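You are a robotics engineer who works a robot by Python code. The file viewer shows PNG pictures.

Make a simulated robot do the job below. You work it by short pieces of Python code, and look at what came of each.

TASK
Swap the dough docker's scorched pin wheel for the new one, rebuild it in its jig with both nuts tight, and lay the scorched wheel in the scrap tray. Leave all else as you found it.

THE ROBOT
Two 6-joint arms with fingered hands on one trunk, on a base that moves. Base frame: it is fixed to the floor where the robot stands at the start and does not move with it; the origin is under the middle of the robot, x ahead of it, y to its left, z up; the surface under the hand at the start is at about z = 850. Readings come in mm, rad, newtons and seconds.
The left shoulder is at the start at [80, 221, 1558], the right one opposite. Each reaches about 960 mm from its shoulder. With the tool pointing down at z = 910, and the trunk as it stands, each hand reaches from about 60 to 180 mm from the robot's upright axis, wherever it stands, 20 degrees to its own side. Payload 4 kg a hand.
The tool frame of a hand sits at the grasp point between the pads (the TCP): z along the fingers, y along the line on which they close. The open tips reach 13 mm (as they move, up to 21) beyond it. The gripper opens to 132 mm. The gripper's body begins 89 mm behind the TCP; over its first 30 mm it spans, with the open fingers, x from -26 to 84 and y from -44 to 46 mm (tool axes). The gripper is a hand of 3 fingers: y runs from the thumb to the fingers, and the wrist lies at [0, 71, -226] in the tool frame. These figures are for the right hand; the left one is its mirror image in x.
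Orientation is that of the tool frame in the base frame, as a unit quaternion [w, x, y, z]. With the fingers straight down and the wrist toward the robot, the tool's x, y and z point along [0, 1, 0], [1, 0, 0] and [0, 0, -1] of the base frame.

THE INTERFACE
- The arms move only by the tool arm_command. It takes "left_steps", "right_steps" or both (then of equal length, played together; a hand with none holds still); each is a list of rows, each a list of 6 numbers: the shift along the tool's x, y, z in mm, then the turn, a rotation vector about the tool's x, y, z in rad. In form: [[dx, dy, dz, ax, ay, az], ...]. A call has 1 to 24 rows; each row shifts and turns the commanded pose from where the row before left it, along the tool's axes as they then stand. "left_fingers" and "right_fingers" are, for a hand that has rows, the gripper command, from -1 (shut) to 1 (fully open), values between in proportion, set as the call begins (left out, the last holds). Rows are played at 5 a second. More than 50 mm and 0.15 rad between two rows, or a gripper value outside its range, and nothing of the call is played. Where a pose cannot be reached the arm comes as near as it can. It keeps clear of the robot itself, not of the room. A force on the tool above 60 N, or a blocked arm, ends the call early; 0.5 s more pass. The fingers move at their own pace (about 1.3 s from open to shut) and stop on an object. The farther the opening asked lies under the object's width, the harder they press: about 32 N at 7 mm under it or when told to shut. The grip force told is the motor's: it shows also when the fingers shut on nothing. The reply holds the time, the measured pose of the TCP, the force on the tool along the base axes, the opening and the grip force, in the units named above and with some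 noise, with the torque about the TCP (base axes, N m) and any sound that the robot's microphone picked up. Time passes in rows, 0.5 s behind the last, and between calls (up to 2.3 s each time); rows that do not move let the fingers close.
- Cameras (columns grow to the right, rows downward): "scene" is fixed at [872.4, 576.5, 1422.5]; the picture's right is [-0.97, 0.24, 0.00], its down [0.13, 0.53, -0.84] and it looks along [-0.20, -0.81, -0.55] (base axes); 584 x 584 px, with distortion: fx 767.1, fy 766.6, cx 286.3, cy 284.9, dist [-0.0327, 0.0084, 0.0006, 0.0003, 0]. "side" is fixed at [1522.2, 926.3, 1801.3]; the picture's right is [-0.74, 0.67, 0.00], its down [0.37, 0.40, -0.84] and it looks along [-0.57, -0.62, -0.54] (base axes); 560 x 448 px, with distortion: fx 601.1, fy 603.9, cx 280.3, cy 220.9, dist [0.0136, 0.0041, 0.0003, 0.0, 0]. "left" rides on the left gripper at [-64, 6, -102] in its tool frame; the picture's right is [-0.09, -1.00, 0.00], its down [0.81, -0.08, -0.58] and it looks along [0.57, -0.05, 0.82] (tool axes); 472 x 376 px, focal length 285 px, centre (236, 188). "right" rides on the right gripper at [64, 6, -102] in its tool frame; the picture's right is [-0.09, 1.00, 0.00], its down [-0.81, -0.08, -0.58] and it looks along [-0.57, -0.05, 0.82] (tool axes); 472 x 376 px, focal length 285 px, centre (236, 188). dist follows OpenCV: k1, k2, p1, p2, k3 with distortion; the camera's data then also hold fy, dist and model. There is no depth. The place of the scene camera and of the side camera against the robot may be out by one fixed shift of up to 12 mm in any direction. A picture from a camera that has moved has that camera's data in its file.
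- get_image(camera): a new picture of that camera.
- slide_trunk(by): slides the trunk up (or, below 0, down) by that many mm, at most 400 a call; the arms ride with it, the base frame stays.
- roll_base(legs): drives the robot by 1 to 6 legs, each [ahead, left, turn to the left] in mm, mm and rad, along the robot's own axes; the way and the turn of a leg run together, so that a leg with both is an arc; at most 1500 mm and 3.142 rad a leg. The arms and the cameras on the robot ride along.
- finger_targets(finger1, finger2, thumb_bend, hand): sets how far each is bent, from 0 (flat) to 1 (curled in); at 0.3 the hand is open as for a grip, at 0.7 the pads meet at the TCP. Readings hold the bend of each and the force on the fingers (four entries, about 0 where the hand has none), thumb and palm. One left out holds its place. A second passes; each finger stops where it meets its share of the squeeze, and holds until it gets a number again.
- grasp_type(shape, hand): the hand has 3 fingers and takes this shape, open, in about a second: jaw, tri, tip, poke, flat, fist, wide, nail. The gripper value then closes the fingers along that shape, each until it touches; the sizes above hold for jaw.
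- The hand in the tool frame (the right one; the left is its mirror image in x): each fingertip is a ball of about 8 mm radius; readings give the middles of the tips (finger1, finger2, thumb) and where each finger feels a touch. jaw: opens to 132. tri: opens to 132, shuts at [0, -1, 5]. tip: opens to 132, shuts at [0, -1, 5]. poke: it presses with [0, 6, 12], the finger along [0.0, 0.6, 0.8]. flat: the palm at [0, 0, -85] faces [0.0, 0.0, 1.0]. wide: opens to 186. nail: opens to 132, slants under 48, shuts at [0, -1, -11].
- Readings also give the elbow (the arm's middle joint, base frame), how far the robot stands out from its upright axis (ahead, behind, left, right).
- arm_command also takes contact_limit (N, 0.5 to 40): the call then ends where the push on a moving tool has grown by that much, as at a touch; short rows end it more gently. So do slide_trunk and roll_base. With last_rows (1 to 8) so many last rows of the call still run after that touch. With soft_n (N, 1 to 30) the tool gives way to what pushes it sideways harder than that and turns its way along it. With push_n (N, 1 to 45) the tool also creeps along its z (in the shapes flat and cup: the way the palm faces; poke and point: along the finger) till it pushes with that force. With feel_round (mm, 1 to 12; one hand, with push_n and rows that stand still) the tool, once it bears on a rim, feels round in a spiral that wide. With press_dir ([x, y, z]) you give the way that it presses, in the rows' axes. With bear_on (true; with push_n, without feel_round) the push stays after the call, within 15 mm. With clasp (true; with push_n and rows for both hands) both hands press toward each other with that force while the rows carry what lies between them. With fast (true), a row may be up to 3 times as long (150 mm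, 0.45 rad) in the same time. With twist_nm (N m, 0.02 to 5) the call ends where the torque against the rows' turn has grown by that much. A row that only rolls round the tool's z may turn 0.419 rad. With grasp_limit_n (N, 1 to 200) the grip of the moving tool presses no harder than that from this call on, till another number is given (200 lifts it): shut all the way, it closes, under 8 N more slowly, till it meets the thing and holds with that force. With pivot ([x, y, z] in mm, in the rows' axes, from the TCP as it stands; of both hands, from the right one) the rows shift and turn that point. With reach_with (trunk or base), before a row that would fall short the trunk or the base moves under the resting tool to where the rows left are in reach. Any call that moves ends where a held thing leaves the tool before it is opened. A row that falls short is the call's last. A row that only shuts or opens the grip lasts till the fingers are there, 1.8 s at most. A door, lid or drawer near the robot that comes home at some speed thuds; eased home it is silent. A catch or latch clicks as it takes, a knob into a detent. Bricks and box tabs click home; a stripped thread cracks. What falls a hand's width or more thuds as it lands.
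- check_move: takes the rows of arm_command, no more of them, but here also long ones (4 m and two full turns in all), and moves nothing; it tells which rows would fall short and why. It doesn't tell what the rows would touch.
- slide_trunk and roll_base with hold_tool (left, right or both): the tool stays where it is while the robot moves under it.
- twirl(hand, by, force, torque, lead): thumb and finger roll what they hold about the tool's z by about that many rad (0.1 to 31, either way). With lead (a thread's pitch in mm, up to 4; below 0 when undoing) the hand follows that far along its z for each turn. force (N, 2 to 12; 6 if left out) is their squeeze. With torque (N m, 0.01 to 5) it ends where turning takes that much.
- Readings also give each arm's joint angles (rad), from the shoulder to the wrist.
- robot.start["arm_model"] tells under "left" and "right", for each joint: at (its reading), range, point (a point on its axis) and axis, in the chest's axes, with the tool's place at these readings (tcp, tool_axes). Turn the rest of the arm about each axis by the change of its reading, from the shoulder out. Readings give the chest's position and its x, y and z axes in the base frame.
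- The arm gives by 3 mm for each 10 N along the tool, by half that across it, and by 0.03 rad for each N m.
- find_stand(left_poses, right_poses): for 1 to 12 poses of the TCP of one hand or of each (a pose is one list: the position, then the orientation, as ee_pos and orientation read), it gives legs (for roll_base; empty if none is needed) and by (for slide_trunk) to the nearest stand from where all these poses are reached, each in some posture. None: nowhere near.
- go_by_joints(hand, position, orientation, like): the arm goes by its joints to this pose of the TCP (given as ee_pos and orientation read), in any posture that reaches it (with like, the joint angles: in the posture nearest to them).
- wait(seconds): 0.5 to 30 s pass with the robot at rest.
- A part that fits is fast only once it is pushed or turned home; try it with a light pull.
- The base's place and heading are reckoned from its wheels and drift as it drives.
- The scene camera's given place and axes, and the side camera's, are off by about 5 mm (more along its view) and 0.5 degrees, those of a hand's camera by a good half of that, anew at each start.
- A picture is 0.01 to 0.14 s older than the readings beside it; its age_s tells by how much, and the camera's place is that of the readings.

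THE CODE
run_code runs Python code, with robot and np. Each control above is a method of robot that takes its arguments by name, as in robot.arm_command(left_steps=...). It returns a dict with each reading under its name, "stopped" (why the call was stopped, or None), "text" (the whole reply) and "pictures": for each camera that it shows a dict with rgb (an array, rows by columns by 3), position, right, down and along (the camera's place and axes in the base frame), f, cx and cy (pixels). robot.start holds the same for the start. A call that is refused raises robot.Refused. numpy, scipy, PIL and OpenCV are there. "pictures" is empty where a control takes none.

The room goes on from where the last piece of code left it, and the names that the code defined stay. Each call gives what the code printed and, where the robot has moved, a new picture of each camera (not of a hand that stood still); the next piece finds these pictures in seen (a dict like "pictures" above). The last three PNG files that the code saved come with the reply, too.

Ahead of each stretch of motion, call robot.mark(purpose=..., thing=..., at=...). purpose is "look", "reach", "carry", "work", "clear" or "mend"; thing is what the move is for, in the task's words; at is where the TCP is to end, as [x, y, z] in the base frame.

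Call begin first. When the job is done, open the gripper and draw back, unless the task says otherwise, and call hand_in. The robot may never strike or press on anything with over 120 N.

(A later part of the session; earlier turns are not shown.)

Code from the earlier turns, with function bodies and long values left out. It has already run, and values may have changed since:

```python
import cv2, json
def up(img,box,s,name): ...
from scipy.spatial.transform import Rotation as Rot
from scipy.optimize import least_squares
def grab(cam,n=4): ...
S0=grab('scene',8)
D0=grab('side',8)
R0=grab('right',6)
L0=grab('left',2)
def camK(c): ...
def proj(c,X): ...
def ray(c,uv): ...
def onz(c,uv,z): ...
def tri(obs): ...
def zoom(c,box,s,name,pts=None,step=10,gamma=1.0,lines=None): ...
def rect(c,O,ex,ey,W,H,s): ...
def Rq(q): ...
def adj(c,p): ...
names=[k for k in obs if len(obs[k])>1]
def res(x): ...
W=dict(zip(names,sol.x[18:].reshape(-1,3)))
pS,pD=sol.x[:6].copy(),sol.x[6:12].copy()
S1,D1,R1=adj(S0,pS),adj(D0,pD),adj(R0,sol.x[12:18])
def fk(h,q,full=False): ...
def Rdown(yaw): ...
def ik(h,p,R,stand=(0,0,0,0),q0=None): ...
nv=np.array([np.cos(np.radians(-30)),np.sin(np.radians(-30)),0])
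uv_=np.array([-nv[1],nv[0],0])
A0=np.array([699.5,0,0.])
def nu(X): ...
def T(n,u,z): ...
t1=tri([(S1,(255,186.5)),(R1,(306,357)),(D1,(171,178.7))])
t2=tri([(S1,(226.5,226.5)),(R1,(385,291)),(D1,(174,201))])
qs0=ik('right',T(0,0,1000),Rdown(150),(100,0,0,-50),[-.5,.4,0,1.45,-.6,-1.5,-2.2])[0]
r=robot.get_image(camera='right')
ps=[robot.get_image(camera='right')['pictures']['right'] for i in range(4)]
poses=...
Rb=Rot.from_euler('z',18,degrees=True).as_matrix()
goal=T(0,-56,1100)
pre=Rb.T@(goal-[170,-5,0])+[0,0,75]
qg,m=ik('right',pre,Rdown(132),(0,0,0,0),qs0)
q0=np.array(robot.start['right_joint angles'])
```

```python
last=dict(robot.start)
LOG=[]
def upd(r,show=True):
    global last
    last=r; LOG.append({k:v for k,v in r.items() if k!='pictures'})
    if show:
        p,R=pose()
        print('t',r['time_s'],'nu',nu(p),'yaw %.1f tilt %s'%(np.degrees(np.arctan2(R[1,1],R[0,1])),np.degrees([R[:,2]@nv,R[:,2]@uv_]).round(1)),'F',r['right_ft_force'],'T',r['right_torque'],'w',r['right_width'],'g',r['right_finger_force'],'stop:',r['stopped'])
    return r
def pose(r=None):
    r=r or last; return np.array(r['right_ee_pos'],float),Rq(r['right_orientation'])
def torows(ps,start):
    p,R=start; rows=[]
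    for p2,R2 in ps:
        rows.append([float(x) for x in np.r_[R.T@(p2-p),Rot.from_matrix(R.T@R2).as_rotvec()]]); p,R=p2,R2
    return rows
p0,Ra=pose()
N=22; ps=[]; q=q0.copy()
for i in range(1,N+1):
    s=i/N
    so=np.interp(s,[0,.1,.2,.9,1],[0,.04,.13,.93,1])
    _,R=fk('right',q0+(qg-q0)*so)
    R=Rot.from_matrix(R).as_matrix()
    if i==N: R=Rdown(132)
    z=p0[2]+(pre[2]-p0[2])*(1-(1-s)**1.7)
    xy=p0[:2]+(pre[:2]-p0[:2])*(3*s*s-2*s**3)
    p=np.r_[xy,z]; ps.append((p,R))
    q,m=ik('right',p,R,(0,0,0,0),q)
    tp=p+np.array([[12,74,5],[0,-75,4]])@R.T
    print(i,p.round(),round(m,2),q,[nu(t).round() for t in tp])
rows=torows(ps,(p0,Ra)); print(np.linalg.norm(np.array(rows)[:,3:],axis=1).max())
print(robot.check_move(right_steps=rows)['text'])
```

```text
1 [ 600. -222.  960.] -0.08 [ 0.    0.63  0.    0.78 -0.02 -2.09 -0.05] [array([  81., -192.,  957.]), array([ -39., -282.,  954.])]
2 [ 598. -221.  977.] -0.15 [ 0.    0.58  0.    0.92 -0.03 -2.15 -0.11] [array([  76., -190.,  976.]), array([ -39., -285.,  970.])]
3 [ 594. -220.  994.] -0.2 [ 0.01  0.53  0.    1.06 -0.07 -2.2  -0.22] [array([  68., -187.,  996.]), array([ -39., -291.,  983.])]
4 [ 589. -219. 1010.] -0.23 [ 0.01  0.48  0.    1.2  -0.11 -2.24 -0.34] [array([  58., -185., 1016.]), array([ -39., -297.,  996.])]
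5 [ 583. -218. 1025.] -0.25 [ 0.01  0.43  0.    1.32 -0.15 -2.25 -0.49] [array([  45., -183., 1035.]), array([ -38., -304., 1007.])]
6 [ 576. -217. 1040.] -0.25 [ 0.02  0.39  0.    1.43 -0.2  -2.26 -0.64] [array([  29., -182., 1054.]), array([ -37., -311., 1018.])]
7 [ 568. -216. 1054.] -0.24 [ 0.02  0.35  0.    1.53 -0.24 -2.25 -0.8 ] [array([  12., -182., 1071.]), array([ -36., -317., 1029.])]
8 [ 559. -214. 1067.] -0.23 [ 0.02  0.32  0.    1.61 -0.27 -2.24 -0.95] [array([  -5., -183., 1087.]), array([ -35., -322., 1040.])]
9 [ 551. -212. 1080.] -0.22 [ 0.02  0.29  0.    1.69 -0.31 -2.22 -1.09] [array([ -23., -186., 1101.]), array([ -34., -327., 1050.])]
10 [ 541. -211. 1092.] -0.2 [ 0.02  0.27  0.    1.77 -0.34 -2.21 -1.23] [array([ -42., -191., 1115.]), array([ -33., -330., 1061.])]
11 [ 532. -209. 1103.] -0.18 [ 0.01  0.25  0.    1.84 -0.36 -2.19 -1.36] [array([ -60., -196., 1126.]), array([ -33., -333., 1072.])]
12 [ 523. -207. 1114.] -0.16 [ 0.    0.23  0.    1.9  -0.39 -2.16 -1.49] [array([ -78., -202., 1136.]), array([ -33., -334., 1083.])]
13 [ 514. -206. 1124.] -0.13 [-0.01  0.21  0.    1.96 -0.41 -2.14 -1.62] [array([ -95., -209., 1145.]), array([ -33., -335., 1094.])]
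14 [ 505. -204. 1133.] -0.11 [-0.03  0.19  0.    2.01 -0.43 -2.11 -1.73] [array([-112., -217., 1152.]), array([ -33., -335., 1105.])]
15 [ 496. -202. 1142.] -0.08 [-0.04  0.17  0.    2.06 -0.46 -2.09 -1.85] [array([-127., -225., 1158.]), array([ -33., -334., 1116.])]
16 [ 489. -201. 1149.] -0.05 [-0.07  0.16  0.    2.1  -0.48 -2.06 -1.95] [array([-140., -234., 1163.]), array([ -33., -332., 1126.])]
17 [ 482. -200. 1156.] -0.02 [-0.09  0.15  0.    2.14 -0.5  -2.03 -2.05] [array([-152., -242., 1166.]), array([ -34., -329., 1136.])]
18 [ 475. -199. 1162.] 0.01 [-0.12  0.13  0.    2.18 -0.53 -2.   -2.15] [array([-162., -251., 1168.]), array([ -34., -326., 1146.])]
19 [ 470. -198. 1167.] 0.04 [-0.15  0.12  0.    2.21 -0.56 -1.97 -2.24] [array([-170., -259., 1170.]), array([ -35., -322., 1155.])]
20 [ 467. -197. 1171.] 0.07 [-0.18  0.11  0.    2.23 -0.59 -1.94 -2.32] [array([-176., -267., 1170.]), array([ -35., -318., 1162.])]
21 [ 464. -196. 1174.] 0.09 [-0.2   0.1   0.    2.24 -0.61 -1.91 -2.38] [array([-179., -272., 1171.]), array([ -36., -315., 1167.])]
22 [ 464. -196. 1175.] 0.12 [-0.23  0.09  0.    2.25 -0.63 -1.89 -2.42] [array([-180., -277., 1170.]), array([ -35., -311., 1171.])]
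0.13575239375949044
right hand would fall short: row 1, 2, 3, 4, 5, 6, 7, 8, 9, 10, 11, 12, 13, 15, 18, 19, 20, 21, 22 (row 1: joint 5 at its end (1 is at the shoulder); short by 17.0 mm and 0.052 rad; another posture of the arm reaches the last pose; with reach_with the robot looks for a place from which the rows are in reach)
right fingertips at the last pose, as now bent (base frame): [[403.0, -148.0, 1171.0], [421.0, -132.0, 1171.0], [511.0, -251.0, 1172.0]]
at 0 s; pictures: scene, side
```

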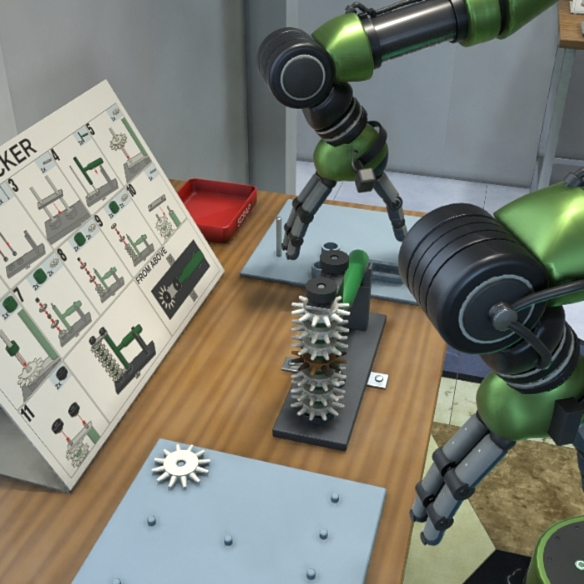

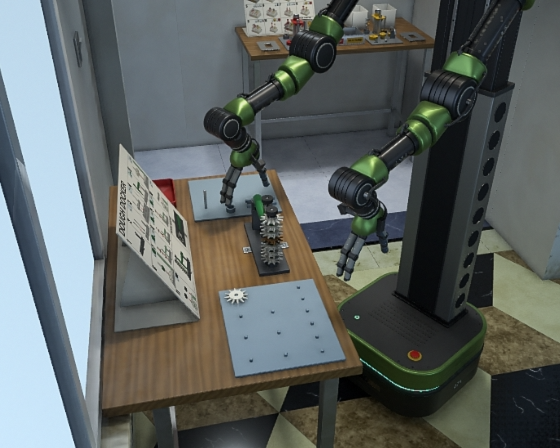

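```python
N=24; ps=[]
off=p0-(fk('right',q0)[0]+[5.4,0,1557.6])
for i in range(1,N+1):
    s=i/N
    e_out=1-(1-s)**1.6; so=np.interp(s,[0,.15,.3,.92,1],[0,.04,.18,.95,1])
    q=q0+(qg-q0)*np.array([so,e_out,0,e_out,so,0,so])
    q[5]=np.interp(s,[0,.15,.7,1],[q0[5],-1.88,-1.85,qg[5]])
    p,R=fk('right',q); p=p+[5.4,0,1557.6]+off*(1-s); R=Rot.from_matrix(R).as_matrix()
    if i==N: p,R=pre,Rdown(132)
    ps.append((p,R))
    tp=p+np.array([[12,74,5],[0,-75,4],[84,6,-89]])@R.T
    if i%2: print(i,p.round(),[nu(t).round() for t in tp])
rows=torows(ps,(p0,Ra)); print(np.linalg.norm(np.array(rows)[:,3:],axis=1).max(),np.linalg.norm(np.array(rows)[:,:3],axis=1).max())
print(robot.check_move(right_steps=rows)['text'])
```

```text
1 [ 622. -220.  949.] [array([  99., -180.,  952.]), array([ -21., -268.,  936.]), array([  -4., -160., 1038.])]
3 [ 659. -215.  970.] [array([ 124., -156.,  988.]), array([  15., -246.,  942.]), array([   6., -151., 1057.])]
5 [ 674. -202.  999.] [array([ 120., -132., 1027.]), array([  32., -233.,  962.]), array([  -4., -151., 1081.])]
7 [ 674. -187. 1030.] [array([  98., -113., 1064.]), array([  38., -227.,  987.]), array([ -25., -158., 1104.])]
9 [ 662. -170. 1060.] [array([  60., -100., 1095.]), array([  37., -224., 1015.]), array([ -51., -175., 1125.])]
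11 [ 642. -157. 1087.] [array([  16.,  -98., 1120.]), array([  31., -226., 1043.]), array([ -75., -197., 1144.])]
13 [ 616. -149. 1110.] [array([ -28., -108., 1138.]), array([  23., -232., 1070.]), array([ -95., -224., 1161.])]
15 [ 587. -148. 1129.] [array([ -69., -128., 1149.]), array([  12., -242., 1096.]), array([-111., -254., 1179.])]
17 [ 556. -152. 1144.] [array([-105., -156., 1155.]), array([   1., -255., 1120.]), array([-122., -285., 1198.])]
19 [ 523. -163. 1155.] [array([-136., -192., 1159.]), array([ -12., -272., 1140.]), array([-131., -315., 1218.])]
21 [ 493. -178. 1165.] [array([-161., -232., 1163.]), array([ -24., -291., 1156.]), array([-136., -342., 1240.])]
23 [ 470. -192. 1173.] [array([-176., -266., 1168.]), array([ -32., -306., 1168.]), array([-138., -361., 1258.])]
0.1350155580591351 21.963348365433678
every row is in reach
right fingertips at the last pose, as now bent (base frame): [[403.0, -148.0, 1171.0], [420.0, -132.0, 1171.0], [511.0, -251.0, 1172.0]]
at 0 s; pictures: scene, side
```

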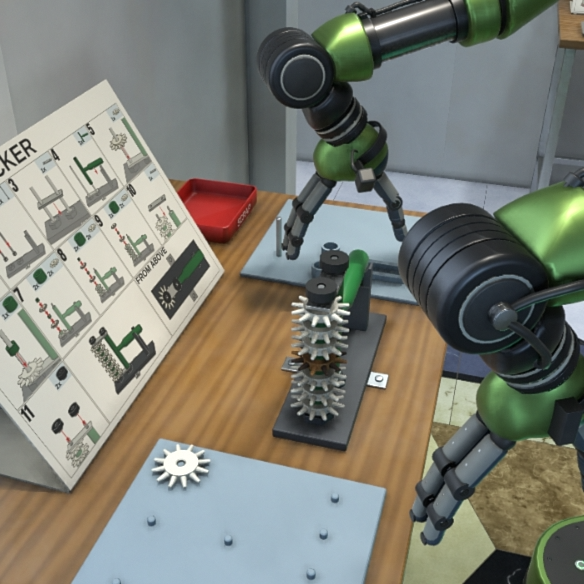

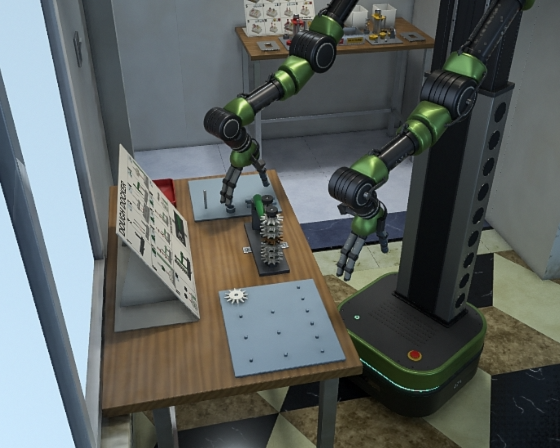

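```python
print('handle end',nu(onz(R1,(216,82),945)))
robot.mark(purpose='reach',thing='handle-side nut',at=[float(x) for x in T(0,-56,1100)])
r=upd(robot.arm_command(right_steps=rows))
if r['stopped'] is None:
    r=upd(robot.roll_base(legs=[[168,-30,0.314]]))
    print(r['text'])
```

```text
handle end [   1.02 -208.04  945.  ]
t 6.0 nu [-109.91 -288.62 1177.5 ] yaw 131.8 tilt [-0.1 -0.3] F [0.6, 0.3, 0.4] T [0.01, -0.03, -0.02] w 131.9 g 0.0 stop: None
t 8.6 nu [  -3.16  -53.32 1176.3 ] yaw 150.1 tilt [ 0.1 -0.1] F [-0.1, -0.6, 0.0] T [-0.01, -0.01, 0.0] w 131.9 g 0.0 stop: None
time_s: 8.6
left_ee_pos: [672.2, 394.7, 942.2]
left_orientation: [0.0, 0.586, 0.81, 0.0]
left_ft_force: [-0.3, 0.2, -0.4]
left_torque: [-0.01, 0.0, -0.02]
left_width: 132.2
left_finger_force: 0.0
left_shape: jaw
left_bend: [0.3, 0.3, 0.3]
left_finger forces: [0.0, 0.0, 0.1, 0.0, 0.1, 0.0]
left_fingertips: [[-11.4, 73.7, 5.0], [11.8, 73.2, 5.5], [0.4, -75.3, 3.8]]
left_joint angles: [0.0, 0.675, 0.0, 0.651, 0.0, -2.023, 0.002]
left_elbow: [429.7, 312.7, 1290.1]
right_ee_pos: [670.1, -44.6, 1176.3]
right_orientation: [0.0, -0.501, 0.866, -0.001]
right_ft_force: [-0.1, -0.6, 0.0]
right_torque: [-0.01, -0.01, 0.0]
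right_width: 131.9
right_finger_force: 0.0
right_shape: jaw
right_bend: [0.3, 0.3, 0.3]
right_finger forces: [0.0, 0.0, 0.0, 0.1, 0.0, 0.0]
right_fingertips: [[12.0, 74.1, 5.1], [-11.2, 73.6, 4.9], [-0.3, -75.1, 3.8]]
right_joint angles: [-0.236, 0.086, 0.0, 2.269, -0.644, -1.899, -2.424]
right_elbow: [373.0, -154.2, 1186.6]
trunk travel left (down, up): [-811.0, 29.0]
robot x, y, heading: [169.6, -2.8, 0.316]
stands out: [724.0, 290.0, 293.0, 307.0]
chest position: [174.7, -1.2, 1558.9]
chest axes: [[0.9501, 0.3119, -0.0019], [-0.3119, 0.9501, -0.0001], [0.0018, 0.0007, 1.0]]
at 9 s; pictures: scene, right, left, side
```

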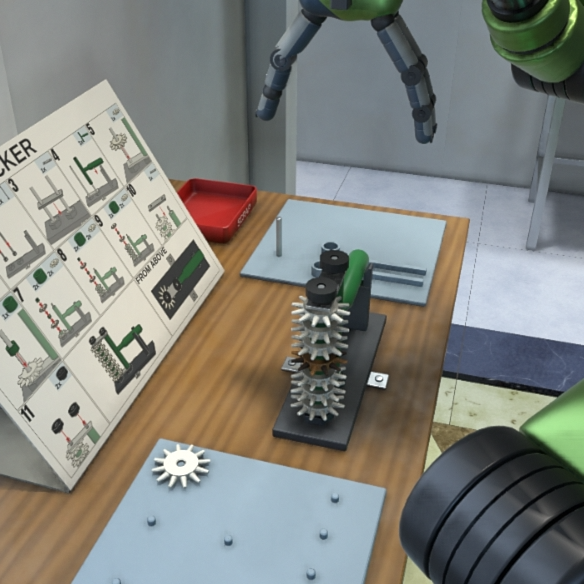

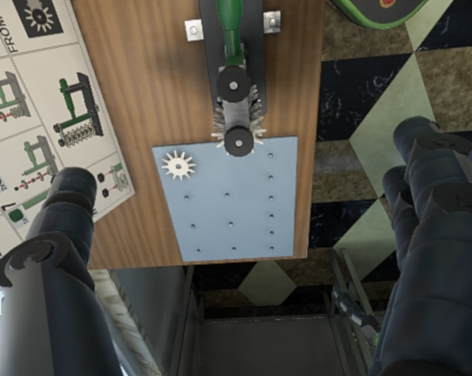

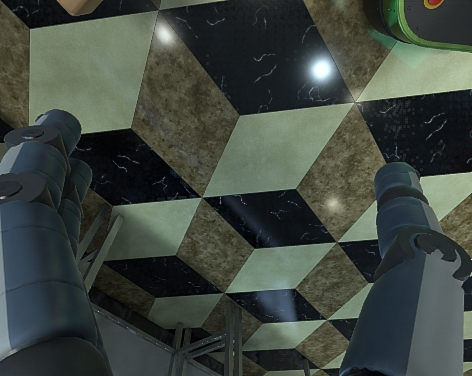

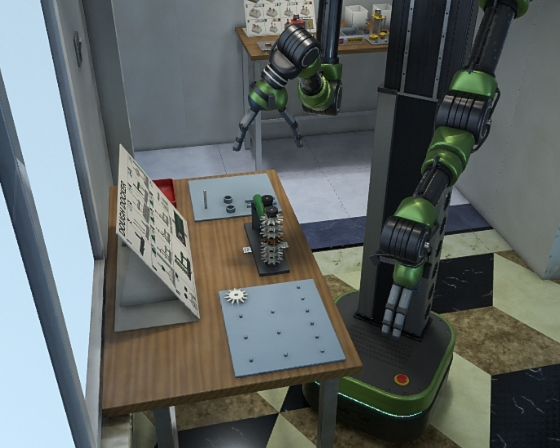

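```python
V={}
def snap(name,n=4,scene=True):
    c=grab('right',n); c['pose']=pose(); c['tips']=np.array(last['right_fingertips']); V[name]=c
    if scene:
        s=adj(grab('scene',n),pS); c['S']=s
    return c
H1=snap('H1'); H1['D']=adj(grab('side',4),pD)
r=upd(robot.slide_trunk(by=-75))
r=upd(robot.grasp_type(shape='tip',hand='right'))
print(r['right_fingertips'],r['right_bend'],r['right_width'])
H2=snap('H2'); H2['D']=adj(grab('side',4),pD)
allW=np.array([W[k] for k in names])
zoom(H1,(140,0,330,270),5,'a.png',pts=proj(H1,allW),gamma=.8)
zoom(H2,(130,20,340,320),5,'b.png',pts=proj(H2,allW),gamma=.8)
```

```text
t 10.1 nu [  -3.05  -52.91 1102.1 ] yaw 150.1 tilt [ 0.1 -0.1] F [0.7, 0.6, 1.1] T [0.01, 0.0, 0.01] w 131.9 g 0.1 stop: None
t 11.0 nu [  -3.23  -52.21 1102.5 ] yaw 150.1 tilt [ 0.1 -0.1] F [0.0, 0.2, 0.1] T [0.02, 0.01, 0.01] w 131.9 g 0.0 stop: None
[[12.0, 74.1, 5.1], [-11.2, 73.6, 4.9], [-0.3, -75.1, 3.8]] [0.3, 0.3, 0.3] 131.9
at 11 s; pictures: scene, right, left, side, a.png, b.png
```

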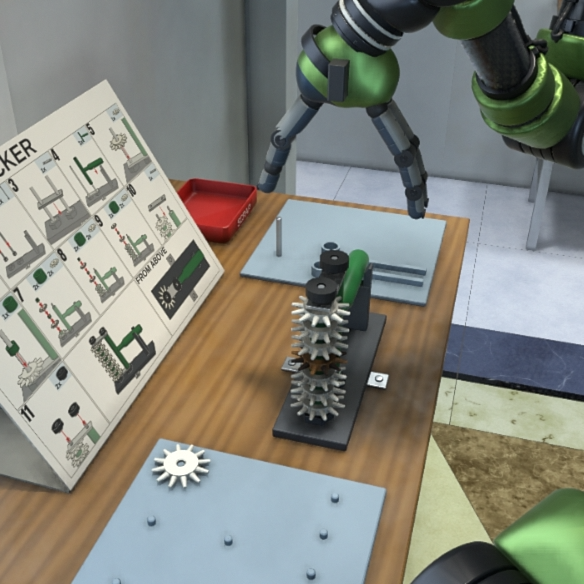

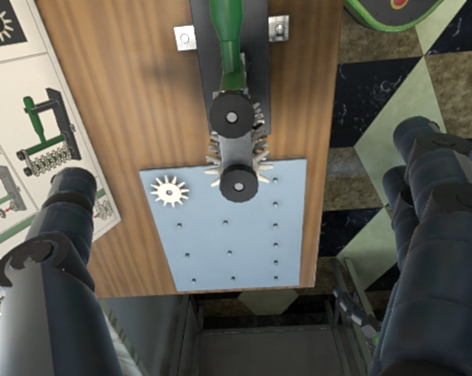

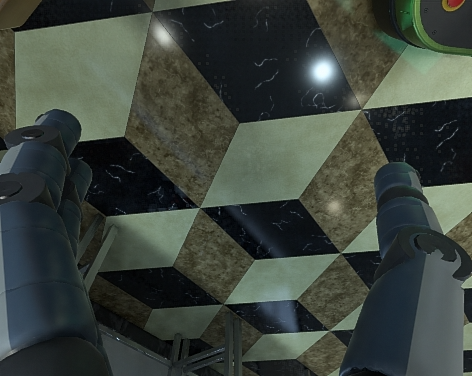

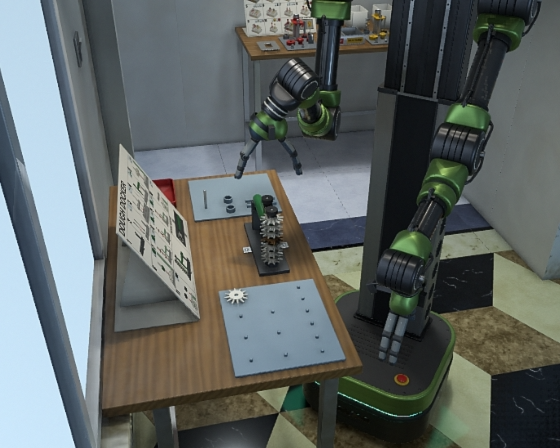

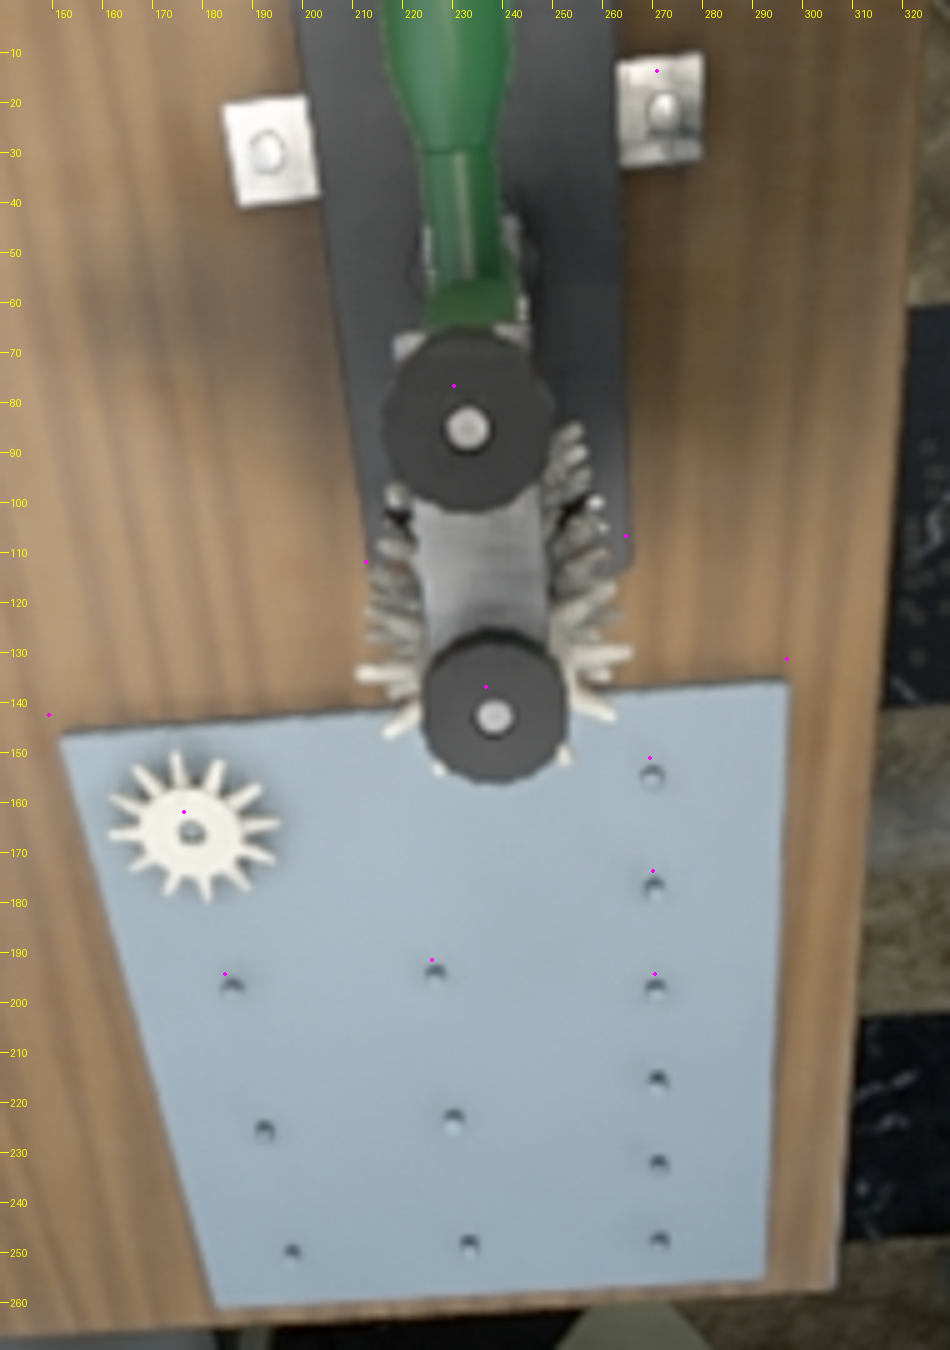

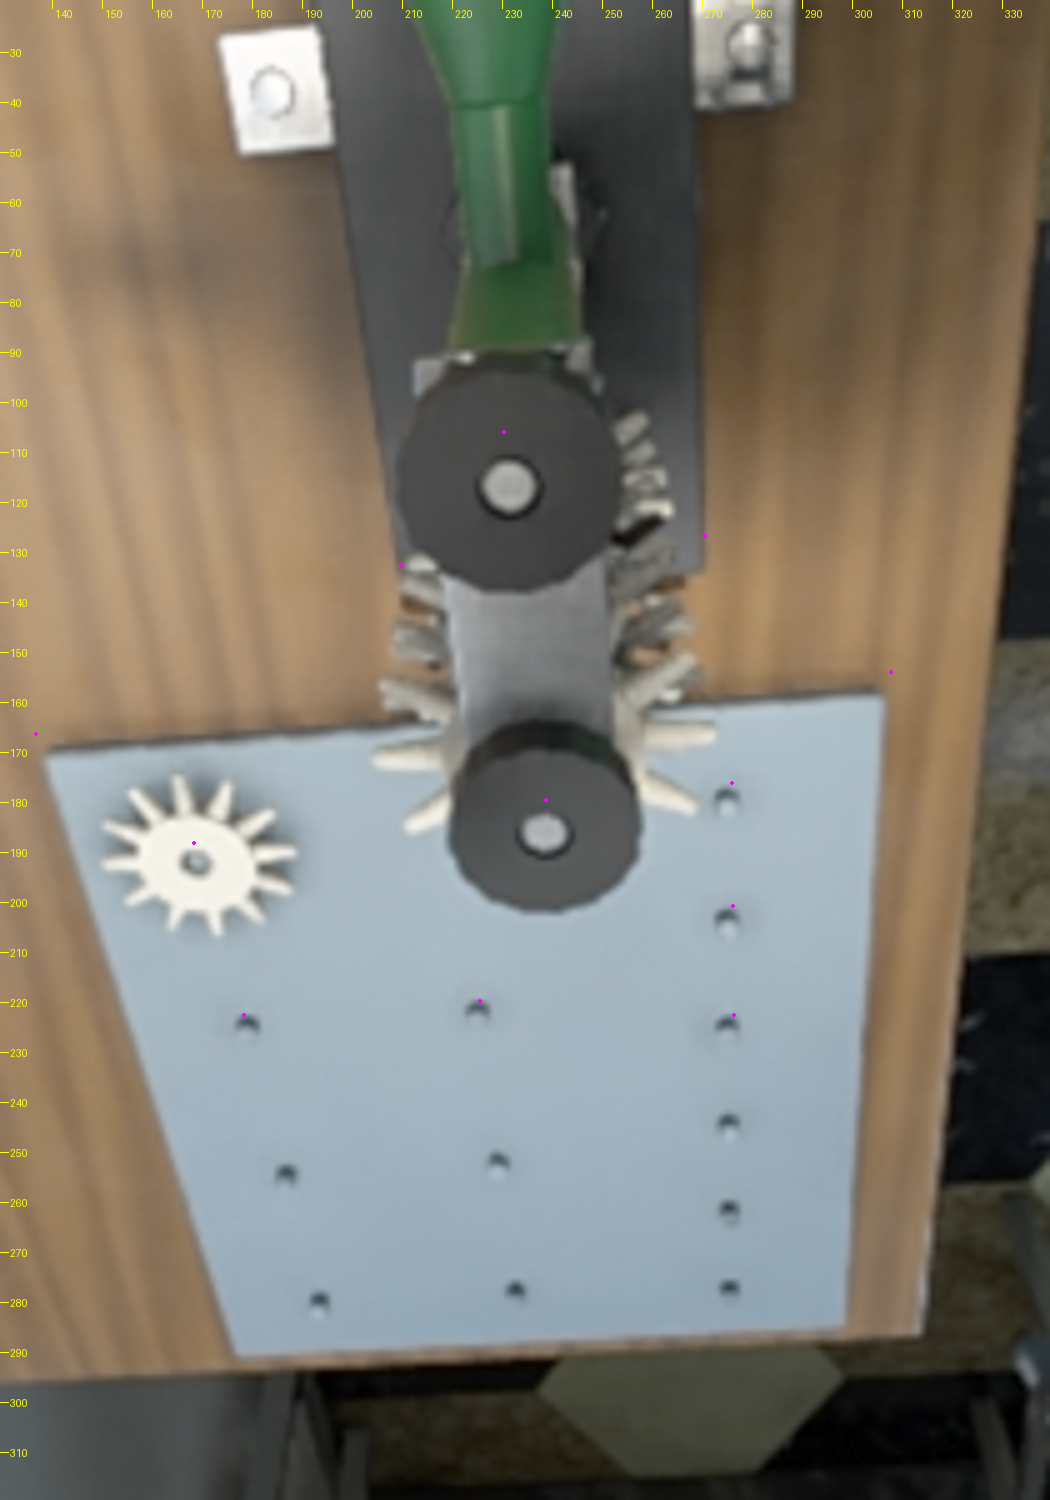

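```python
R0['pose']=pose(robot.start)
for c in (R0,H1,H2):
    p,R=c['pose']; K,d,Rc,pc=camK(c); print(R.T@(pc-p),(Rc@R).round(4).tolist())
def tipsW(c): p,R=c['pose']; return p+c['tips']@R.T
zoom(H1['S'],(245,80,450,160),7,'a.png',pts=proj(H1['S'],tipsW(H1)),gamma=.7)
zoom(H2['S'],(245,150,450,230),7,'b.png',pts=proj(H2['S'],tipsW(H2)),gamma=.7)
zoom(H2,(30,100,472,260),3.3,'c.png',pts=proj(H2,tipsW(H2)),gamma=.6)
print(proj(H2,tipsW(H2)))
```

```text
[  65.74    5.65 -101.62] [[-0.0945, 0.9955, -0.0001], [-0.8133, -0.0773, -0.5767], [-0.5741, -0.0544, 0.817]]
[  64.04    7.7  -102.05] [[-0.0931, 0.9957, 0.001], [-0.8142, -0.0755, -0.5757], [-0.5731, -0.0544, 0.8177]]
[  63.9     6.05 -100.55] [[-0.0941, 0.9956, 0.0011], [-0.8159, -0.0765, -0.5732], [-0.5705, -0.0548, 0.8194]]
[[420.42 128.63]
 [405.   178.16]
 [ 67.88 185.23]]
at 11 s; pictures: a.png, b.png, c.png
```

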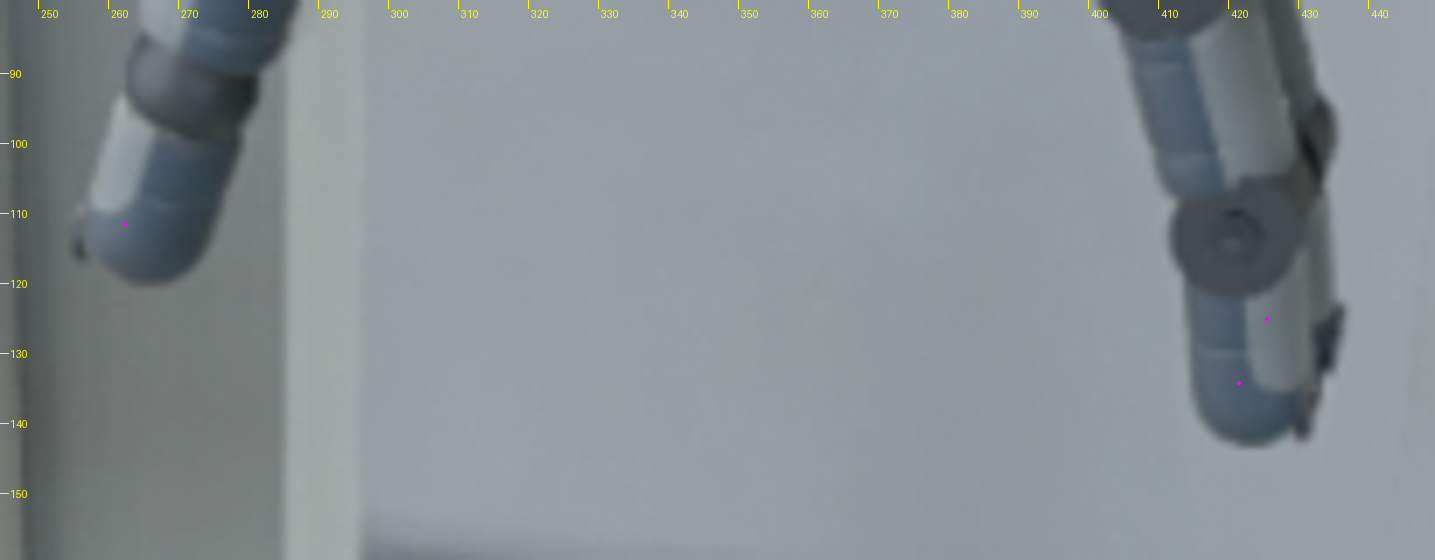

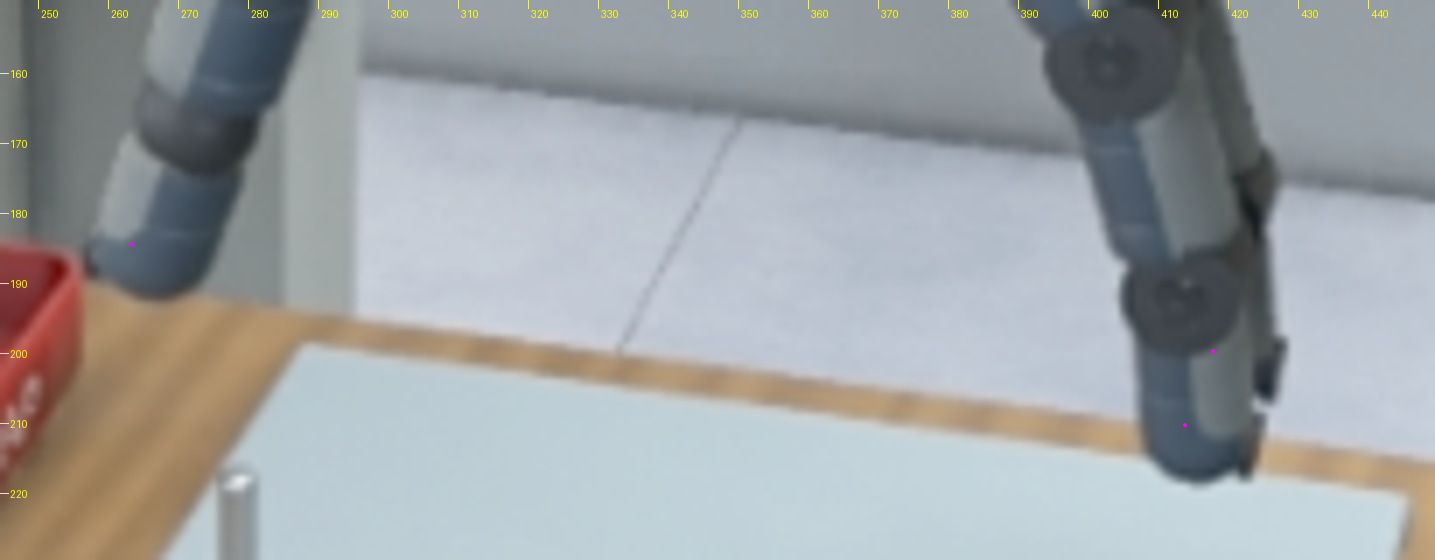

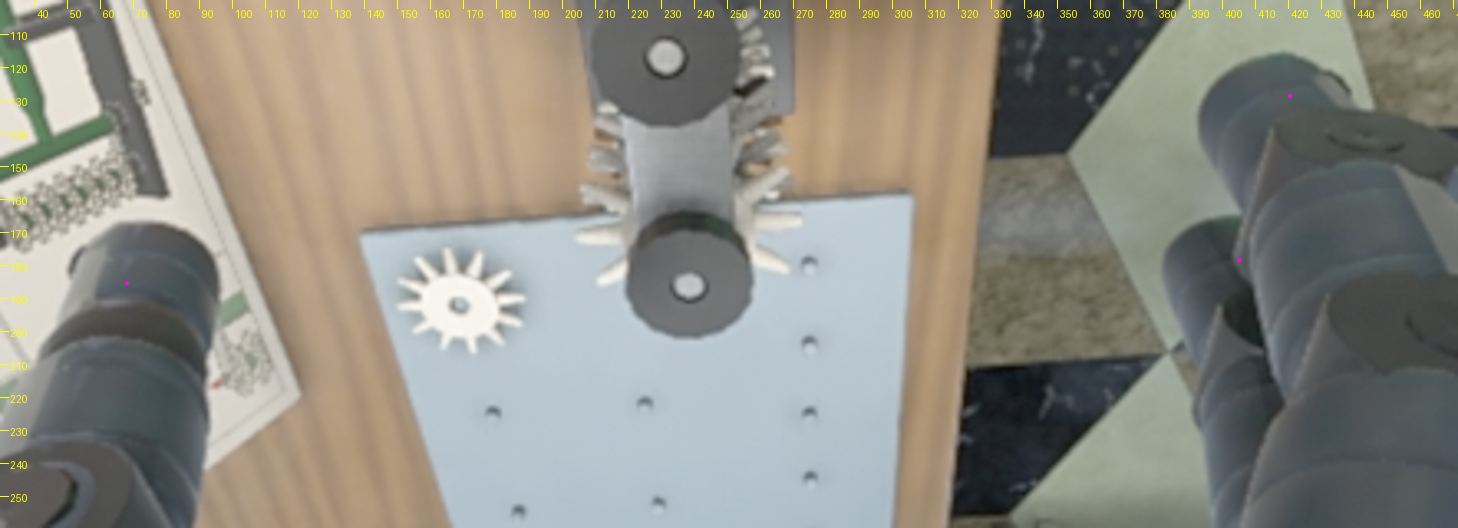

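```python
from scipy.ndimage import map_coordinates, gaussian_filter
def edge_along(img,p,dirn,L=4,mode='abs'):
    t=np.arange(-L,L+.01,0.1); pts=np.array(p)[None]+t[:,None]*np.array(dirn)[None]
    v=np.stack([map_coordinates(img[...,k],[pts[:,1],pts[:,0]],order=3,mode='nearest',prefilter=False) for k in range(3)],1)
    g=np.gradient(v,axis=0)
    s=np.linalg.norm(g,axis=1) if mode=='abs' else g.mean(1)*mode
    i=np.argmax(s); 
    w=np.clip(s-0.6*s[i],0,None); w[np.abs(t-t[i])>1.2]=0
    tt=(w*t).sum()/max(w.sum(),1e-9)
    return np.array(p)+tt*np.array(dirn),s[i]*10
def arc(c,cen,rad,a0,a1,n=15,L=4,mode='abs'):
    img=c['rgb'].astype(float); out=[]
    for a in np.radians(np.linspace(a0,a1,n)):
        d=np.array([np.cos(a),np.sin(a)]); e,s=edge_along(img,np.array(cen)+rad*d,d,L,mode); out.append(e)
    return np.array(out)
E=[]
for c in (H2,H1):
    E+=[(0,arc(c,(416.5,139),23,170,280)),(1,arc(c,(401.5,185),20,175,270)),(2,arc(c,(74,188),21,250,360))]
zoom(H2,(30,100,472,260),3.3,'c.png',pts=np.vstack([e for _,e in E[:3]]),gamma=.6)
Rc_nom=np.array([[-0.0939,0.9956,0.0007],[-0.8145,-0.0764,-0.5752],[-0.5726,-0.0545,0.818]]); U,_,Vt=np.linalg.svd(Rc_nom); Rc_nom=U@Vt
def handcam(ps_,m,base=None):
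    p,R=ps_; Rc=Rc_nom@Rot.from_rotvec(m[3:]).as_matrix().T@R.T
    c=dict(base) if base else {}
    c.update(position=p+R@(np.array([64,6,-102.])+m[:3]),right=Rc[0],down=Rc[1],along=Rc[2],f=285.1,cx=236.,cy=188.)
    return c
I3=(np.zeros(3),np.eye(3))
tipN=np.array([[12,74,5],[-11.6,73.8,5],[0,-75,4.]])
def rays(c,uvs):
    K,d,R,p=camK(c); n=cv2.undistortPoints(np.array(uvs,float).reshape(-1,1,2),K,d).reshape(-1,2)
    v=np.c_[n,np.ones(len(n))]@R; return p,v/np.linalg.norm(v,axis=1)[:,None]
def tipres(m,rad):
    c=handcam(I3,m); r=[]
    for i,e in E:
        p,v=rays(c,e); r+=list(np.linalg.norm(np.cross(tipN[i]-p,v),axis=1)-rad[i//2])
    return np.array(r)
s=least_squares(lambda x:np.r_[tipres(x[:6],x[6:])/0.5,x[:3]/2.5,x[3:6]/0.006],np.r_[np.zeros(6),8,8],x_scale=[1,1,1,1e-3,1e-3,1e-3,1,1])
print(s.x[:3],np.degrees(s.x[3:6]),s.x[6:],tipres(s.x[:6],s.x[6:]).std())
print(tipres(s.x[:6],s.x[6:])[:45])
```

```text
[ 3.59 -0.14 -1.32] [ 0.07  0.06 -0.21] [7.61 9.23] 0.15105285205656152
[ 0.41  0.31  0.2   0.21  0.12  0.06 -0.02 -0.09 -0.16 -0.17 -0.22 -0.22
 -0.12 -0.04  0.03 -0.34 -0.23 -0.17 -0.1  -0.01  0.07  0.05 -0.    0.02
  0.02  0.03  0.07  0.07  0.17  0.36  0.23 -0.04 -0.09 -0.1  -0.01 -0.04
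 -0.04  0.11  0.08  0.1   0.08  0.01 -0.08 -0.12 -0.08]
at 11 s; pictures: c.png
```

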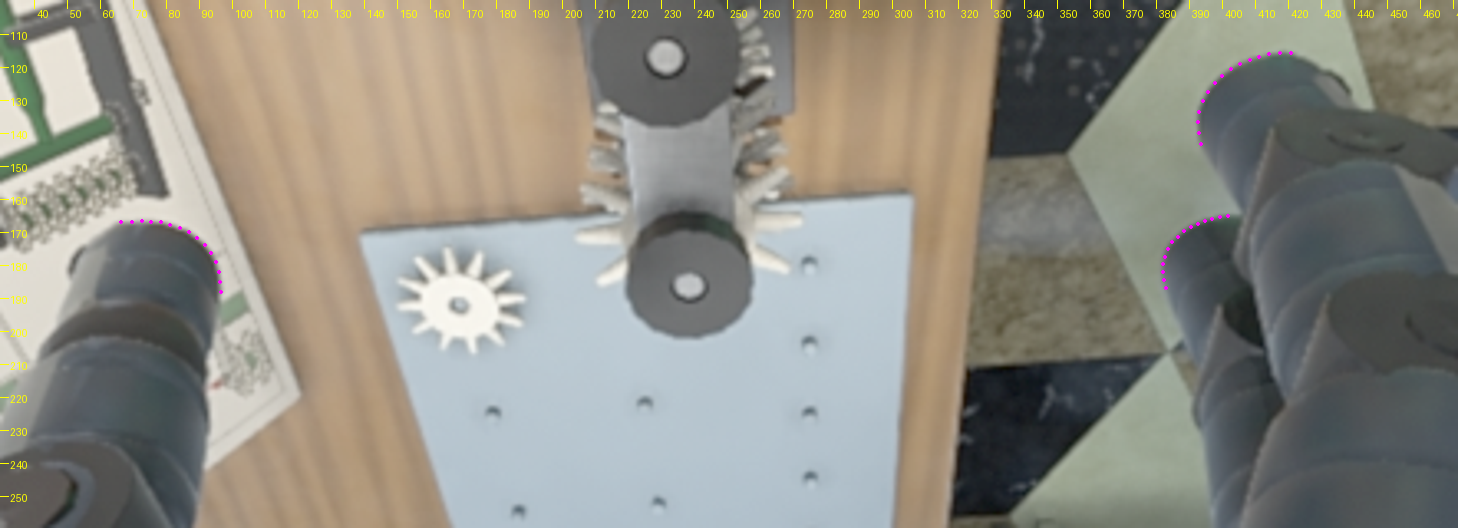

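```python
mount=s.x[:6].copy()
obs={
'A':dict(S=(320.3,285.8),D=(271.3,209.1),H1=(238.3,142.7),H2=(238.5,186.1)),
'B':dict(S=(333.4,257.0),D=(266.5,197.6),H1=(232.9,85.1),H2=(231.3,116.7)),
'new':dict(S=(180.3,462.4),D=(235.7,294.2),H1=(177.9,165.9),H2=(168.7,191.9)),
'scrR':dict(S=(378.2,377.5),D=(283.8,244.2),H1=(272.1,21.3),H2=(279.3,28.7)),
'scrL':dict(D=(246.3,249.3),H1=(192.9,29.9),H2=(183.9,37.9)),
'matL1':dict(S=(159,437.5),D=(218,290.7),H1=(151.5,146.7),H2=(138.5,170.3)),
'matL2':dict(S=(385.5,488),D=(312.5,278.2),H1=(297.1,136.1),H2=(306.3,158.7)),
'matL3':dict(D=(234.7,375.7),H1=(182.9,261.3),H2=(176.9,290.9)),
'matL4':dict(D=(345.3,358.3),H1=(292.5,255.1),H2=(298.5,284.3)),
'p1':dict(S=(334.3,495.3),D=(297.9,285.6),H1=(269.9,155.3),H2=(274.9,180.5)),
'p2':dict(S=(323,531.2),D=(302.2,297.0),H1=(270.3,177.7),H2=(274.9,204.9)),
'p3':dict(S=(310.3,571),D=(306.8,309.1),H1=(270.7,197.9),H2=(275.1,225.7)),
'w1':dict(S=(227.7,537.6),D=(272.2,310.2),H1=(226.7,194.9),H2=(225.1,222.7)),
'w2':dict(S=(150.7,518),D=(240.3,314.6),H1=(185.9,197.7),H2=(178.9,225.5)),
'pin':dict(S=(278.3,217.7),D=(204,189.7)),
'pinb':dict(S=(278.3,254.8),D=(205.4,207.6)),
'matR1':dict(S=(239.8,272.5),D=(194.3,220)),
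'matR2':dict(S=(288.5,198.3),D=(187.5,180.5)),
}
anch=[('S',tipsW(H1)[2],(266,111.2)),('S',tipsW(H1)[1],(423.4,135.3)),('S',tipsW(H2)[2],(266.8,183.6)),('S',tipsW(H2)[1],(415.5,210.7))]
groups=[['matL1','matL2','matL3','matL4','matR1','matR2','pinb'],['p1','p2','p3','w1','w2'],['A','B'],['scrR','scrL']]
def pert(ps_,d): return ps_[0]+d[:3],Rot.from_rotvec(d[3:]).as_matrix()@ps_[1]
def BA(show=True):
    global W,S1,D1,pS,pD,mount,HV
    names=[k for k in obs]; hv=sorted({c for o in obs.values() for c in o if c not in 'SD'})
    def cams(x):
        cs={'S':adj(S0,x[0:6]),'D':adj(D0,x[6:12])}
        for i,h in enumerate(hv): cs[h]=handcam(pert(V[h]['pose'],x[20+6*i:26+6*i]),x[12:18],V[h])
        return cs
    n0=20+6*len(hv)
    x0=np.r_[pS,pD,mount,7.8,9,np.zeros(6*len(hv))]
    cs=cams(x0)
    X0=np.array([tri([(cs[c],uv) for c,uv in obs[k].items()])[0] for k in names])
    def res(x):
        cs=cams(x); X=x[n0:].reshape(-1,3); r=[]
        for c in cs:
            ii=[i for i,k in enumerate(names) if c in obs[k]]
            r+=list(((proj(cs[c],X[ii])-np.array([obs[names[i]][c] for i in ii]))/0.35).ravel())
        for c,P_,uv in anch: r+=list((proj(cs[c],P_)[0]-uv)/0.8)
        for g in groups:
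            z=np.array([X[names.index(k),2] for k in g]); r+=list((z-z.mean())/0.3)
        r+=list(x[0:3]/8)+list(x[3:6]/0.009)+list(x[6:9]/8)+list(x[9:12]/0.009)+list(x[12:15]/2.5)+list(x[15:18]/0.006)
        r+=list(tipres(x[12:18],x[18:20])/1.0)+[(x[18]-7.9)/.2,(x[19]-9)/.2]
        d=x[20:n0].reshape(-1,6); r+=list((d/[.4,.4,.4,.002,.002,.002]).ravel())
        return np.array(r)
    sc=np.r_[([1]*3+[1e-3]*3)*3,1,1,([1]*3+[1e-3]*3)*len(hv),np.ones(X0.size)]
    sol=least_squares(res,np.r_[x0,X0.ravel()],x_scale=sc,loss='soft_l1'); x=sol.x
    pS,pD,mount=x[:6].copy(),x[6:12].copy(),x[12:18].copy(); HV=cams(x); S1,D1=HV['S'],HV['D']
    W=dict(zip(names,x[n0:].reshape(-1,3)))
    cov=np.linalg.inv(sol.jac.T@sol.jac); sd=np.sqrt(np.diag(cov))
    if show:
        print('cost',sol.cost,len(sol.fun)); print(x[:18].reshape(3,6)*[1,1,1,57,57,57],x[18:20]); print(x[20:n0].reshape(-1,6)*[1,1,1,57,57,57])
        for i,k in enumerate(names): print(k,nu(W[k]),sd[n0+3*i:n0+3*i+3].round(1))
BA()
```

```text
cost 18.808591342630862 268
[[ 5.65  9.48  1.68 -0.18  0.21  0.47]
 [ 2.14  7.58 -4.6   0.15  0.26  0.13]
 [ 3.43 -0.95 -1.49 -0.03  0.16 -0.4 ]] [7.87 9.  ]
[[ 0.41  0.31  0.17  0.02 -0.02 -0.01]
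 [-0.12 -0.51 -0.06 -0.03  0.03  0.02]]
A [   0.79    2.35 1027.3 ] [0.5 0.7 0.8]
B [   1.09  -52.65 1027.41] [0.5 0.6 0.8]
new [110.24 112.51 869.11] [1.1 1.2 1.5]
scrR [-50.48 -82.19 858.63] [0.7 1.  1.7]
scrL [ 52.61 -81.65 858.48] [0.8 1.1 1.7]
matL1 [148.77  78.45 859.82] [1.2 1.2 1.6]
matL2 [-87.9   79.47 859.85] [0.8 1.2 1.6]
matL3 [150.36 356.81 860.05] [2.  2.1 1.6]
matL4 [-87.78 356.69 859.89] [1.6 2.3 1.6]
p1 [-43.73 107.51 865.86] [0.9 1.2 1.5]
p2 [-43.62 151.23 865.97] [1.  1.3 1.5]
p3 [-43.52 194.73 865.85] [1.  1.5 1.6]
w1 [ 35.71 181.77 865.78] [1.1 1.4 1.5]
w2 [110.32 181.47 865.87] [1.3 1.4 1.5]
pin [ 137.13 -309.53  920.73] [1.7 3.8 2.4]
pinb [ 137.4  -310.22  859.92] [1.5 2.6 1.6]
matR1 [ 174.95 -249.41  859.87] [1.4 2.3 1.6]
matR2 [ 174.   -487.92  859.88] [2.2 3.8 1.6]
at 11 s; pictures: none, as the robot has not moved
```

```python
def circ(cen,r,n=48,a0=0,a1=360):
    a=np.radians(np.linspace(a0,a1,n)); return np.array(cen)+r*(np.cos(a)[:,None]*nv+np.sin(a)[:,None]*uv_)
def fitcirc(c,uvs,z=None,r=None):
    p,v=rays(c,uvs)
    def P_(z): return p+v*((z-p[2])/v[:,2])[:,None]
    z0=z
    X=P_(z0)
    f=lambda x:np.linalg.norm(X[:,:2]-x[:2],axis=1)-(x[2] if r is None else r)
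    s=least_squares(f,np.r_[X[:,:2].mean(0),10.],loss='soft_l1',f_scale=.2)
    return np.r_[s.x[:2],z0],(s.x[2] if r is None else r),f(s.x).std()
h2=HV['H2'];h1=HV['H1']
eA=arc(h2,(238.5,185),18,-10,190,30,L=3); eB=arc(h2,(231.3,115.5),22.3,-10,190,30,L=3)
for e in (eA,eB):
    for z in (1027.5,1029): 
        X,r_,sd=fitcirc(h2,e,z); print(nu(X),r_,sd)
# heights along the rod in the scene picture
def zat(c,uv,n,u):
    f=lambda z:(proj(c,T(n,u,z[0]))[0][1]-uv[1]); return least_squares(f,[1000.]).x[0]
az=np.array(S1['position'])-W['A']; az[2]=0; az/=np.linalg.norm(az); print(az@nv,az@uv_)
an,au=az@nv,az@uv_
for lab,v,r_ in [('nut top front',294.3,14.2),('nut bottom front',303.3,14.2),('plate top end',306,11),('disc1 top',313.6,16.5),('disc1 bottom',321.8,16.5),('disc2 top',332.5,16.5),('disc3 top',349.7,16.5),('disc4 top',365.5,16.5),('disc5',379,16.5),('disc6',393.5,16.5),('disc7',408,16.5)]:
    print(lab,zat(S1,(0,v),0.8+an*r_,2.35+au*r_))
# pin tips
for lab,v in [('w1',324.3),('w2',341.3),('w3',357.7),('w4',372.5),('w5',388.5),('w6',403.3),('w7',418)]:
    print(lab,zat(S1,(0,v),0.8,2.35+27))
S1['rgb']=H2['S']['rgb']
zoom(S1,(285,240,365,345),13,'a.png',gamma=.6,step=5)
zoom(h2,(195,80,285,210),11,'b.png',gamma=.6,step=5,pts=np.vstack([eA,eB]))
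```

```text
[   0.79    2.75 1027.5 ] 14.856484652977391 0.14350826617319012
[   0.72    1.72 1029.  ] 14.731632870935906 0.14230037052119504
[   1.1   -52.94 1027.5 ] 15.449339570673956 0.48224772069827304
[   1.02  -53.51 1029.  ] 15.320704041272716 0.4781340215258593
-0.22794274628783373 0.9736745372118758
nut top front 1027.024781013217
nut bottom front 1016.8464535275187
plate top end 1011.5595410379364
disc1 top 1006.6193851187674
disc1 bottom 997.0741762550633
disc2 top 984.4100246092206
disc3 top 963.5398911626208
disc4 top 943.787425343322
disc5 926.4491371440231
disc6 907.3322786356673
disc7 887.6812908874178
w1 1000.9619666891998
w2 980.9617685786251
w3 961.08065899553
w4 942.6209494470769
w5 922.0852749592989
w6 902.5291390964692
w7 882.5467609334866
at 11 s; pictures: a.png, b.png
```

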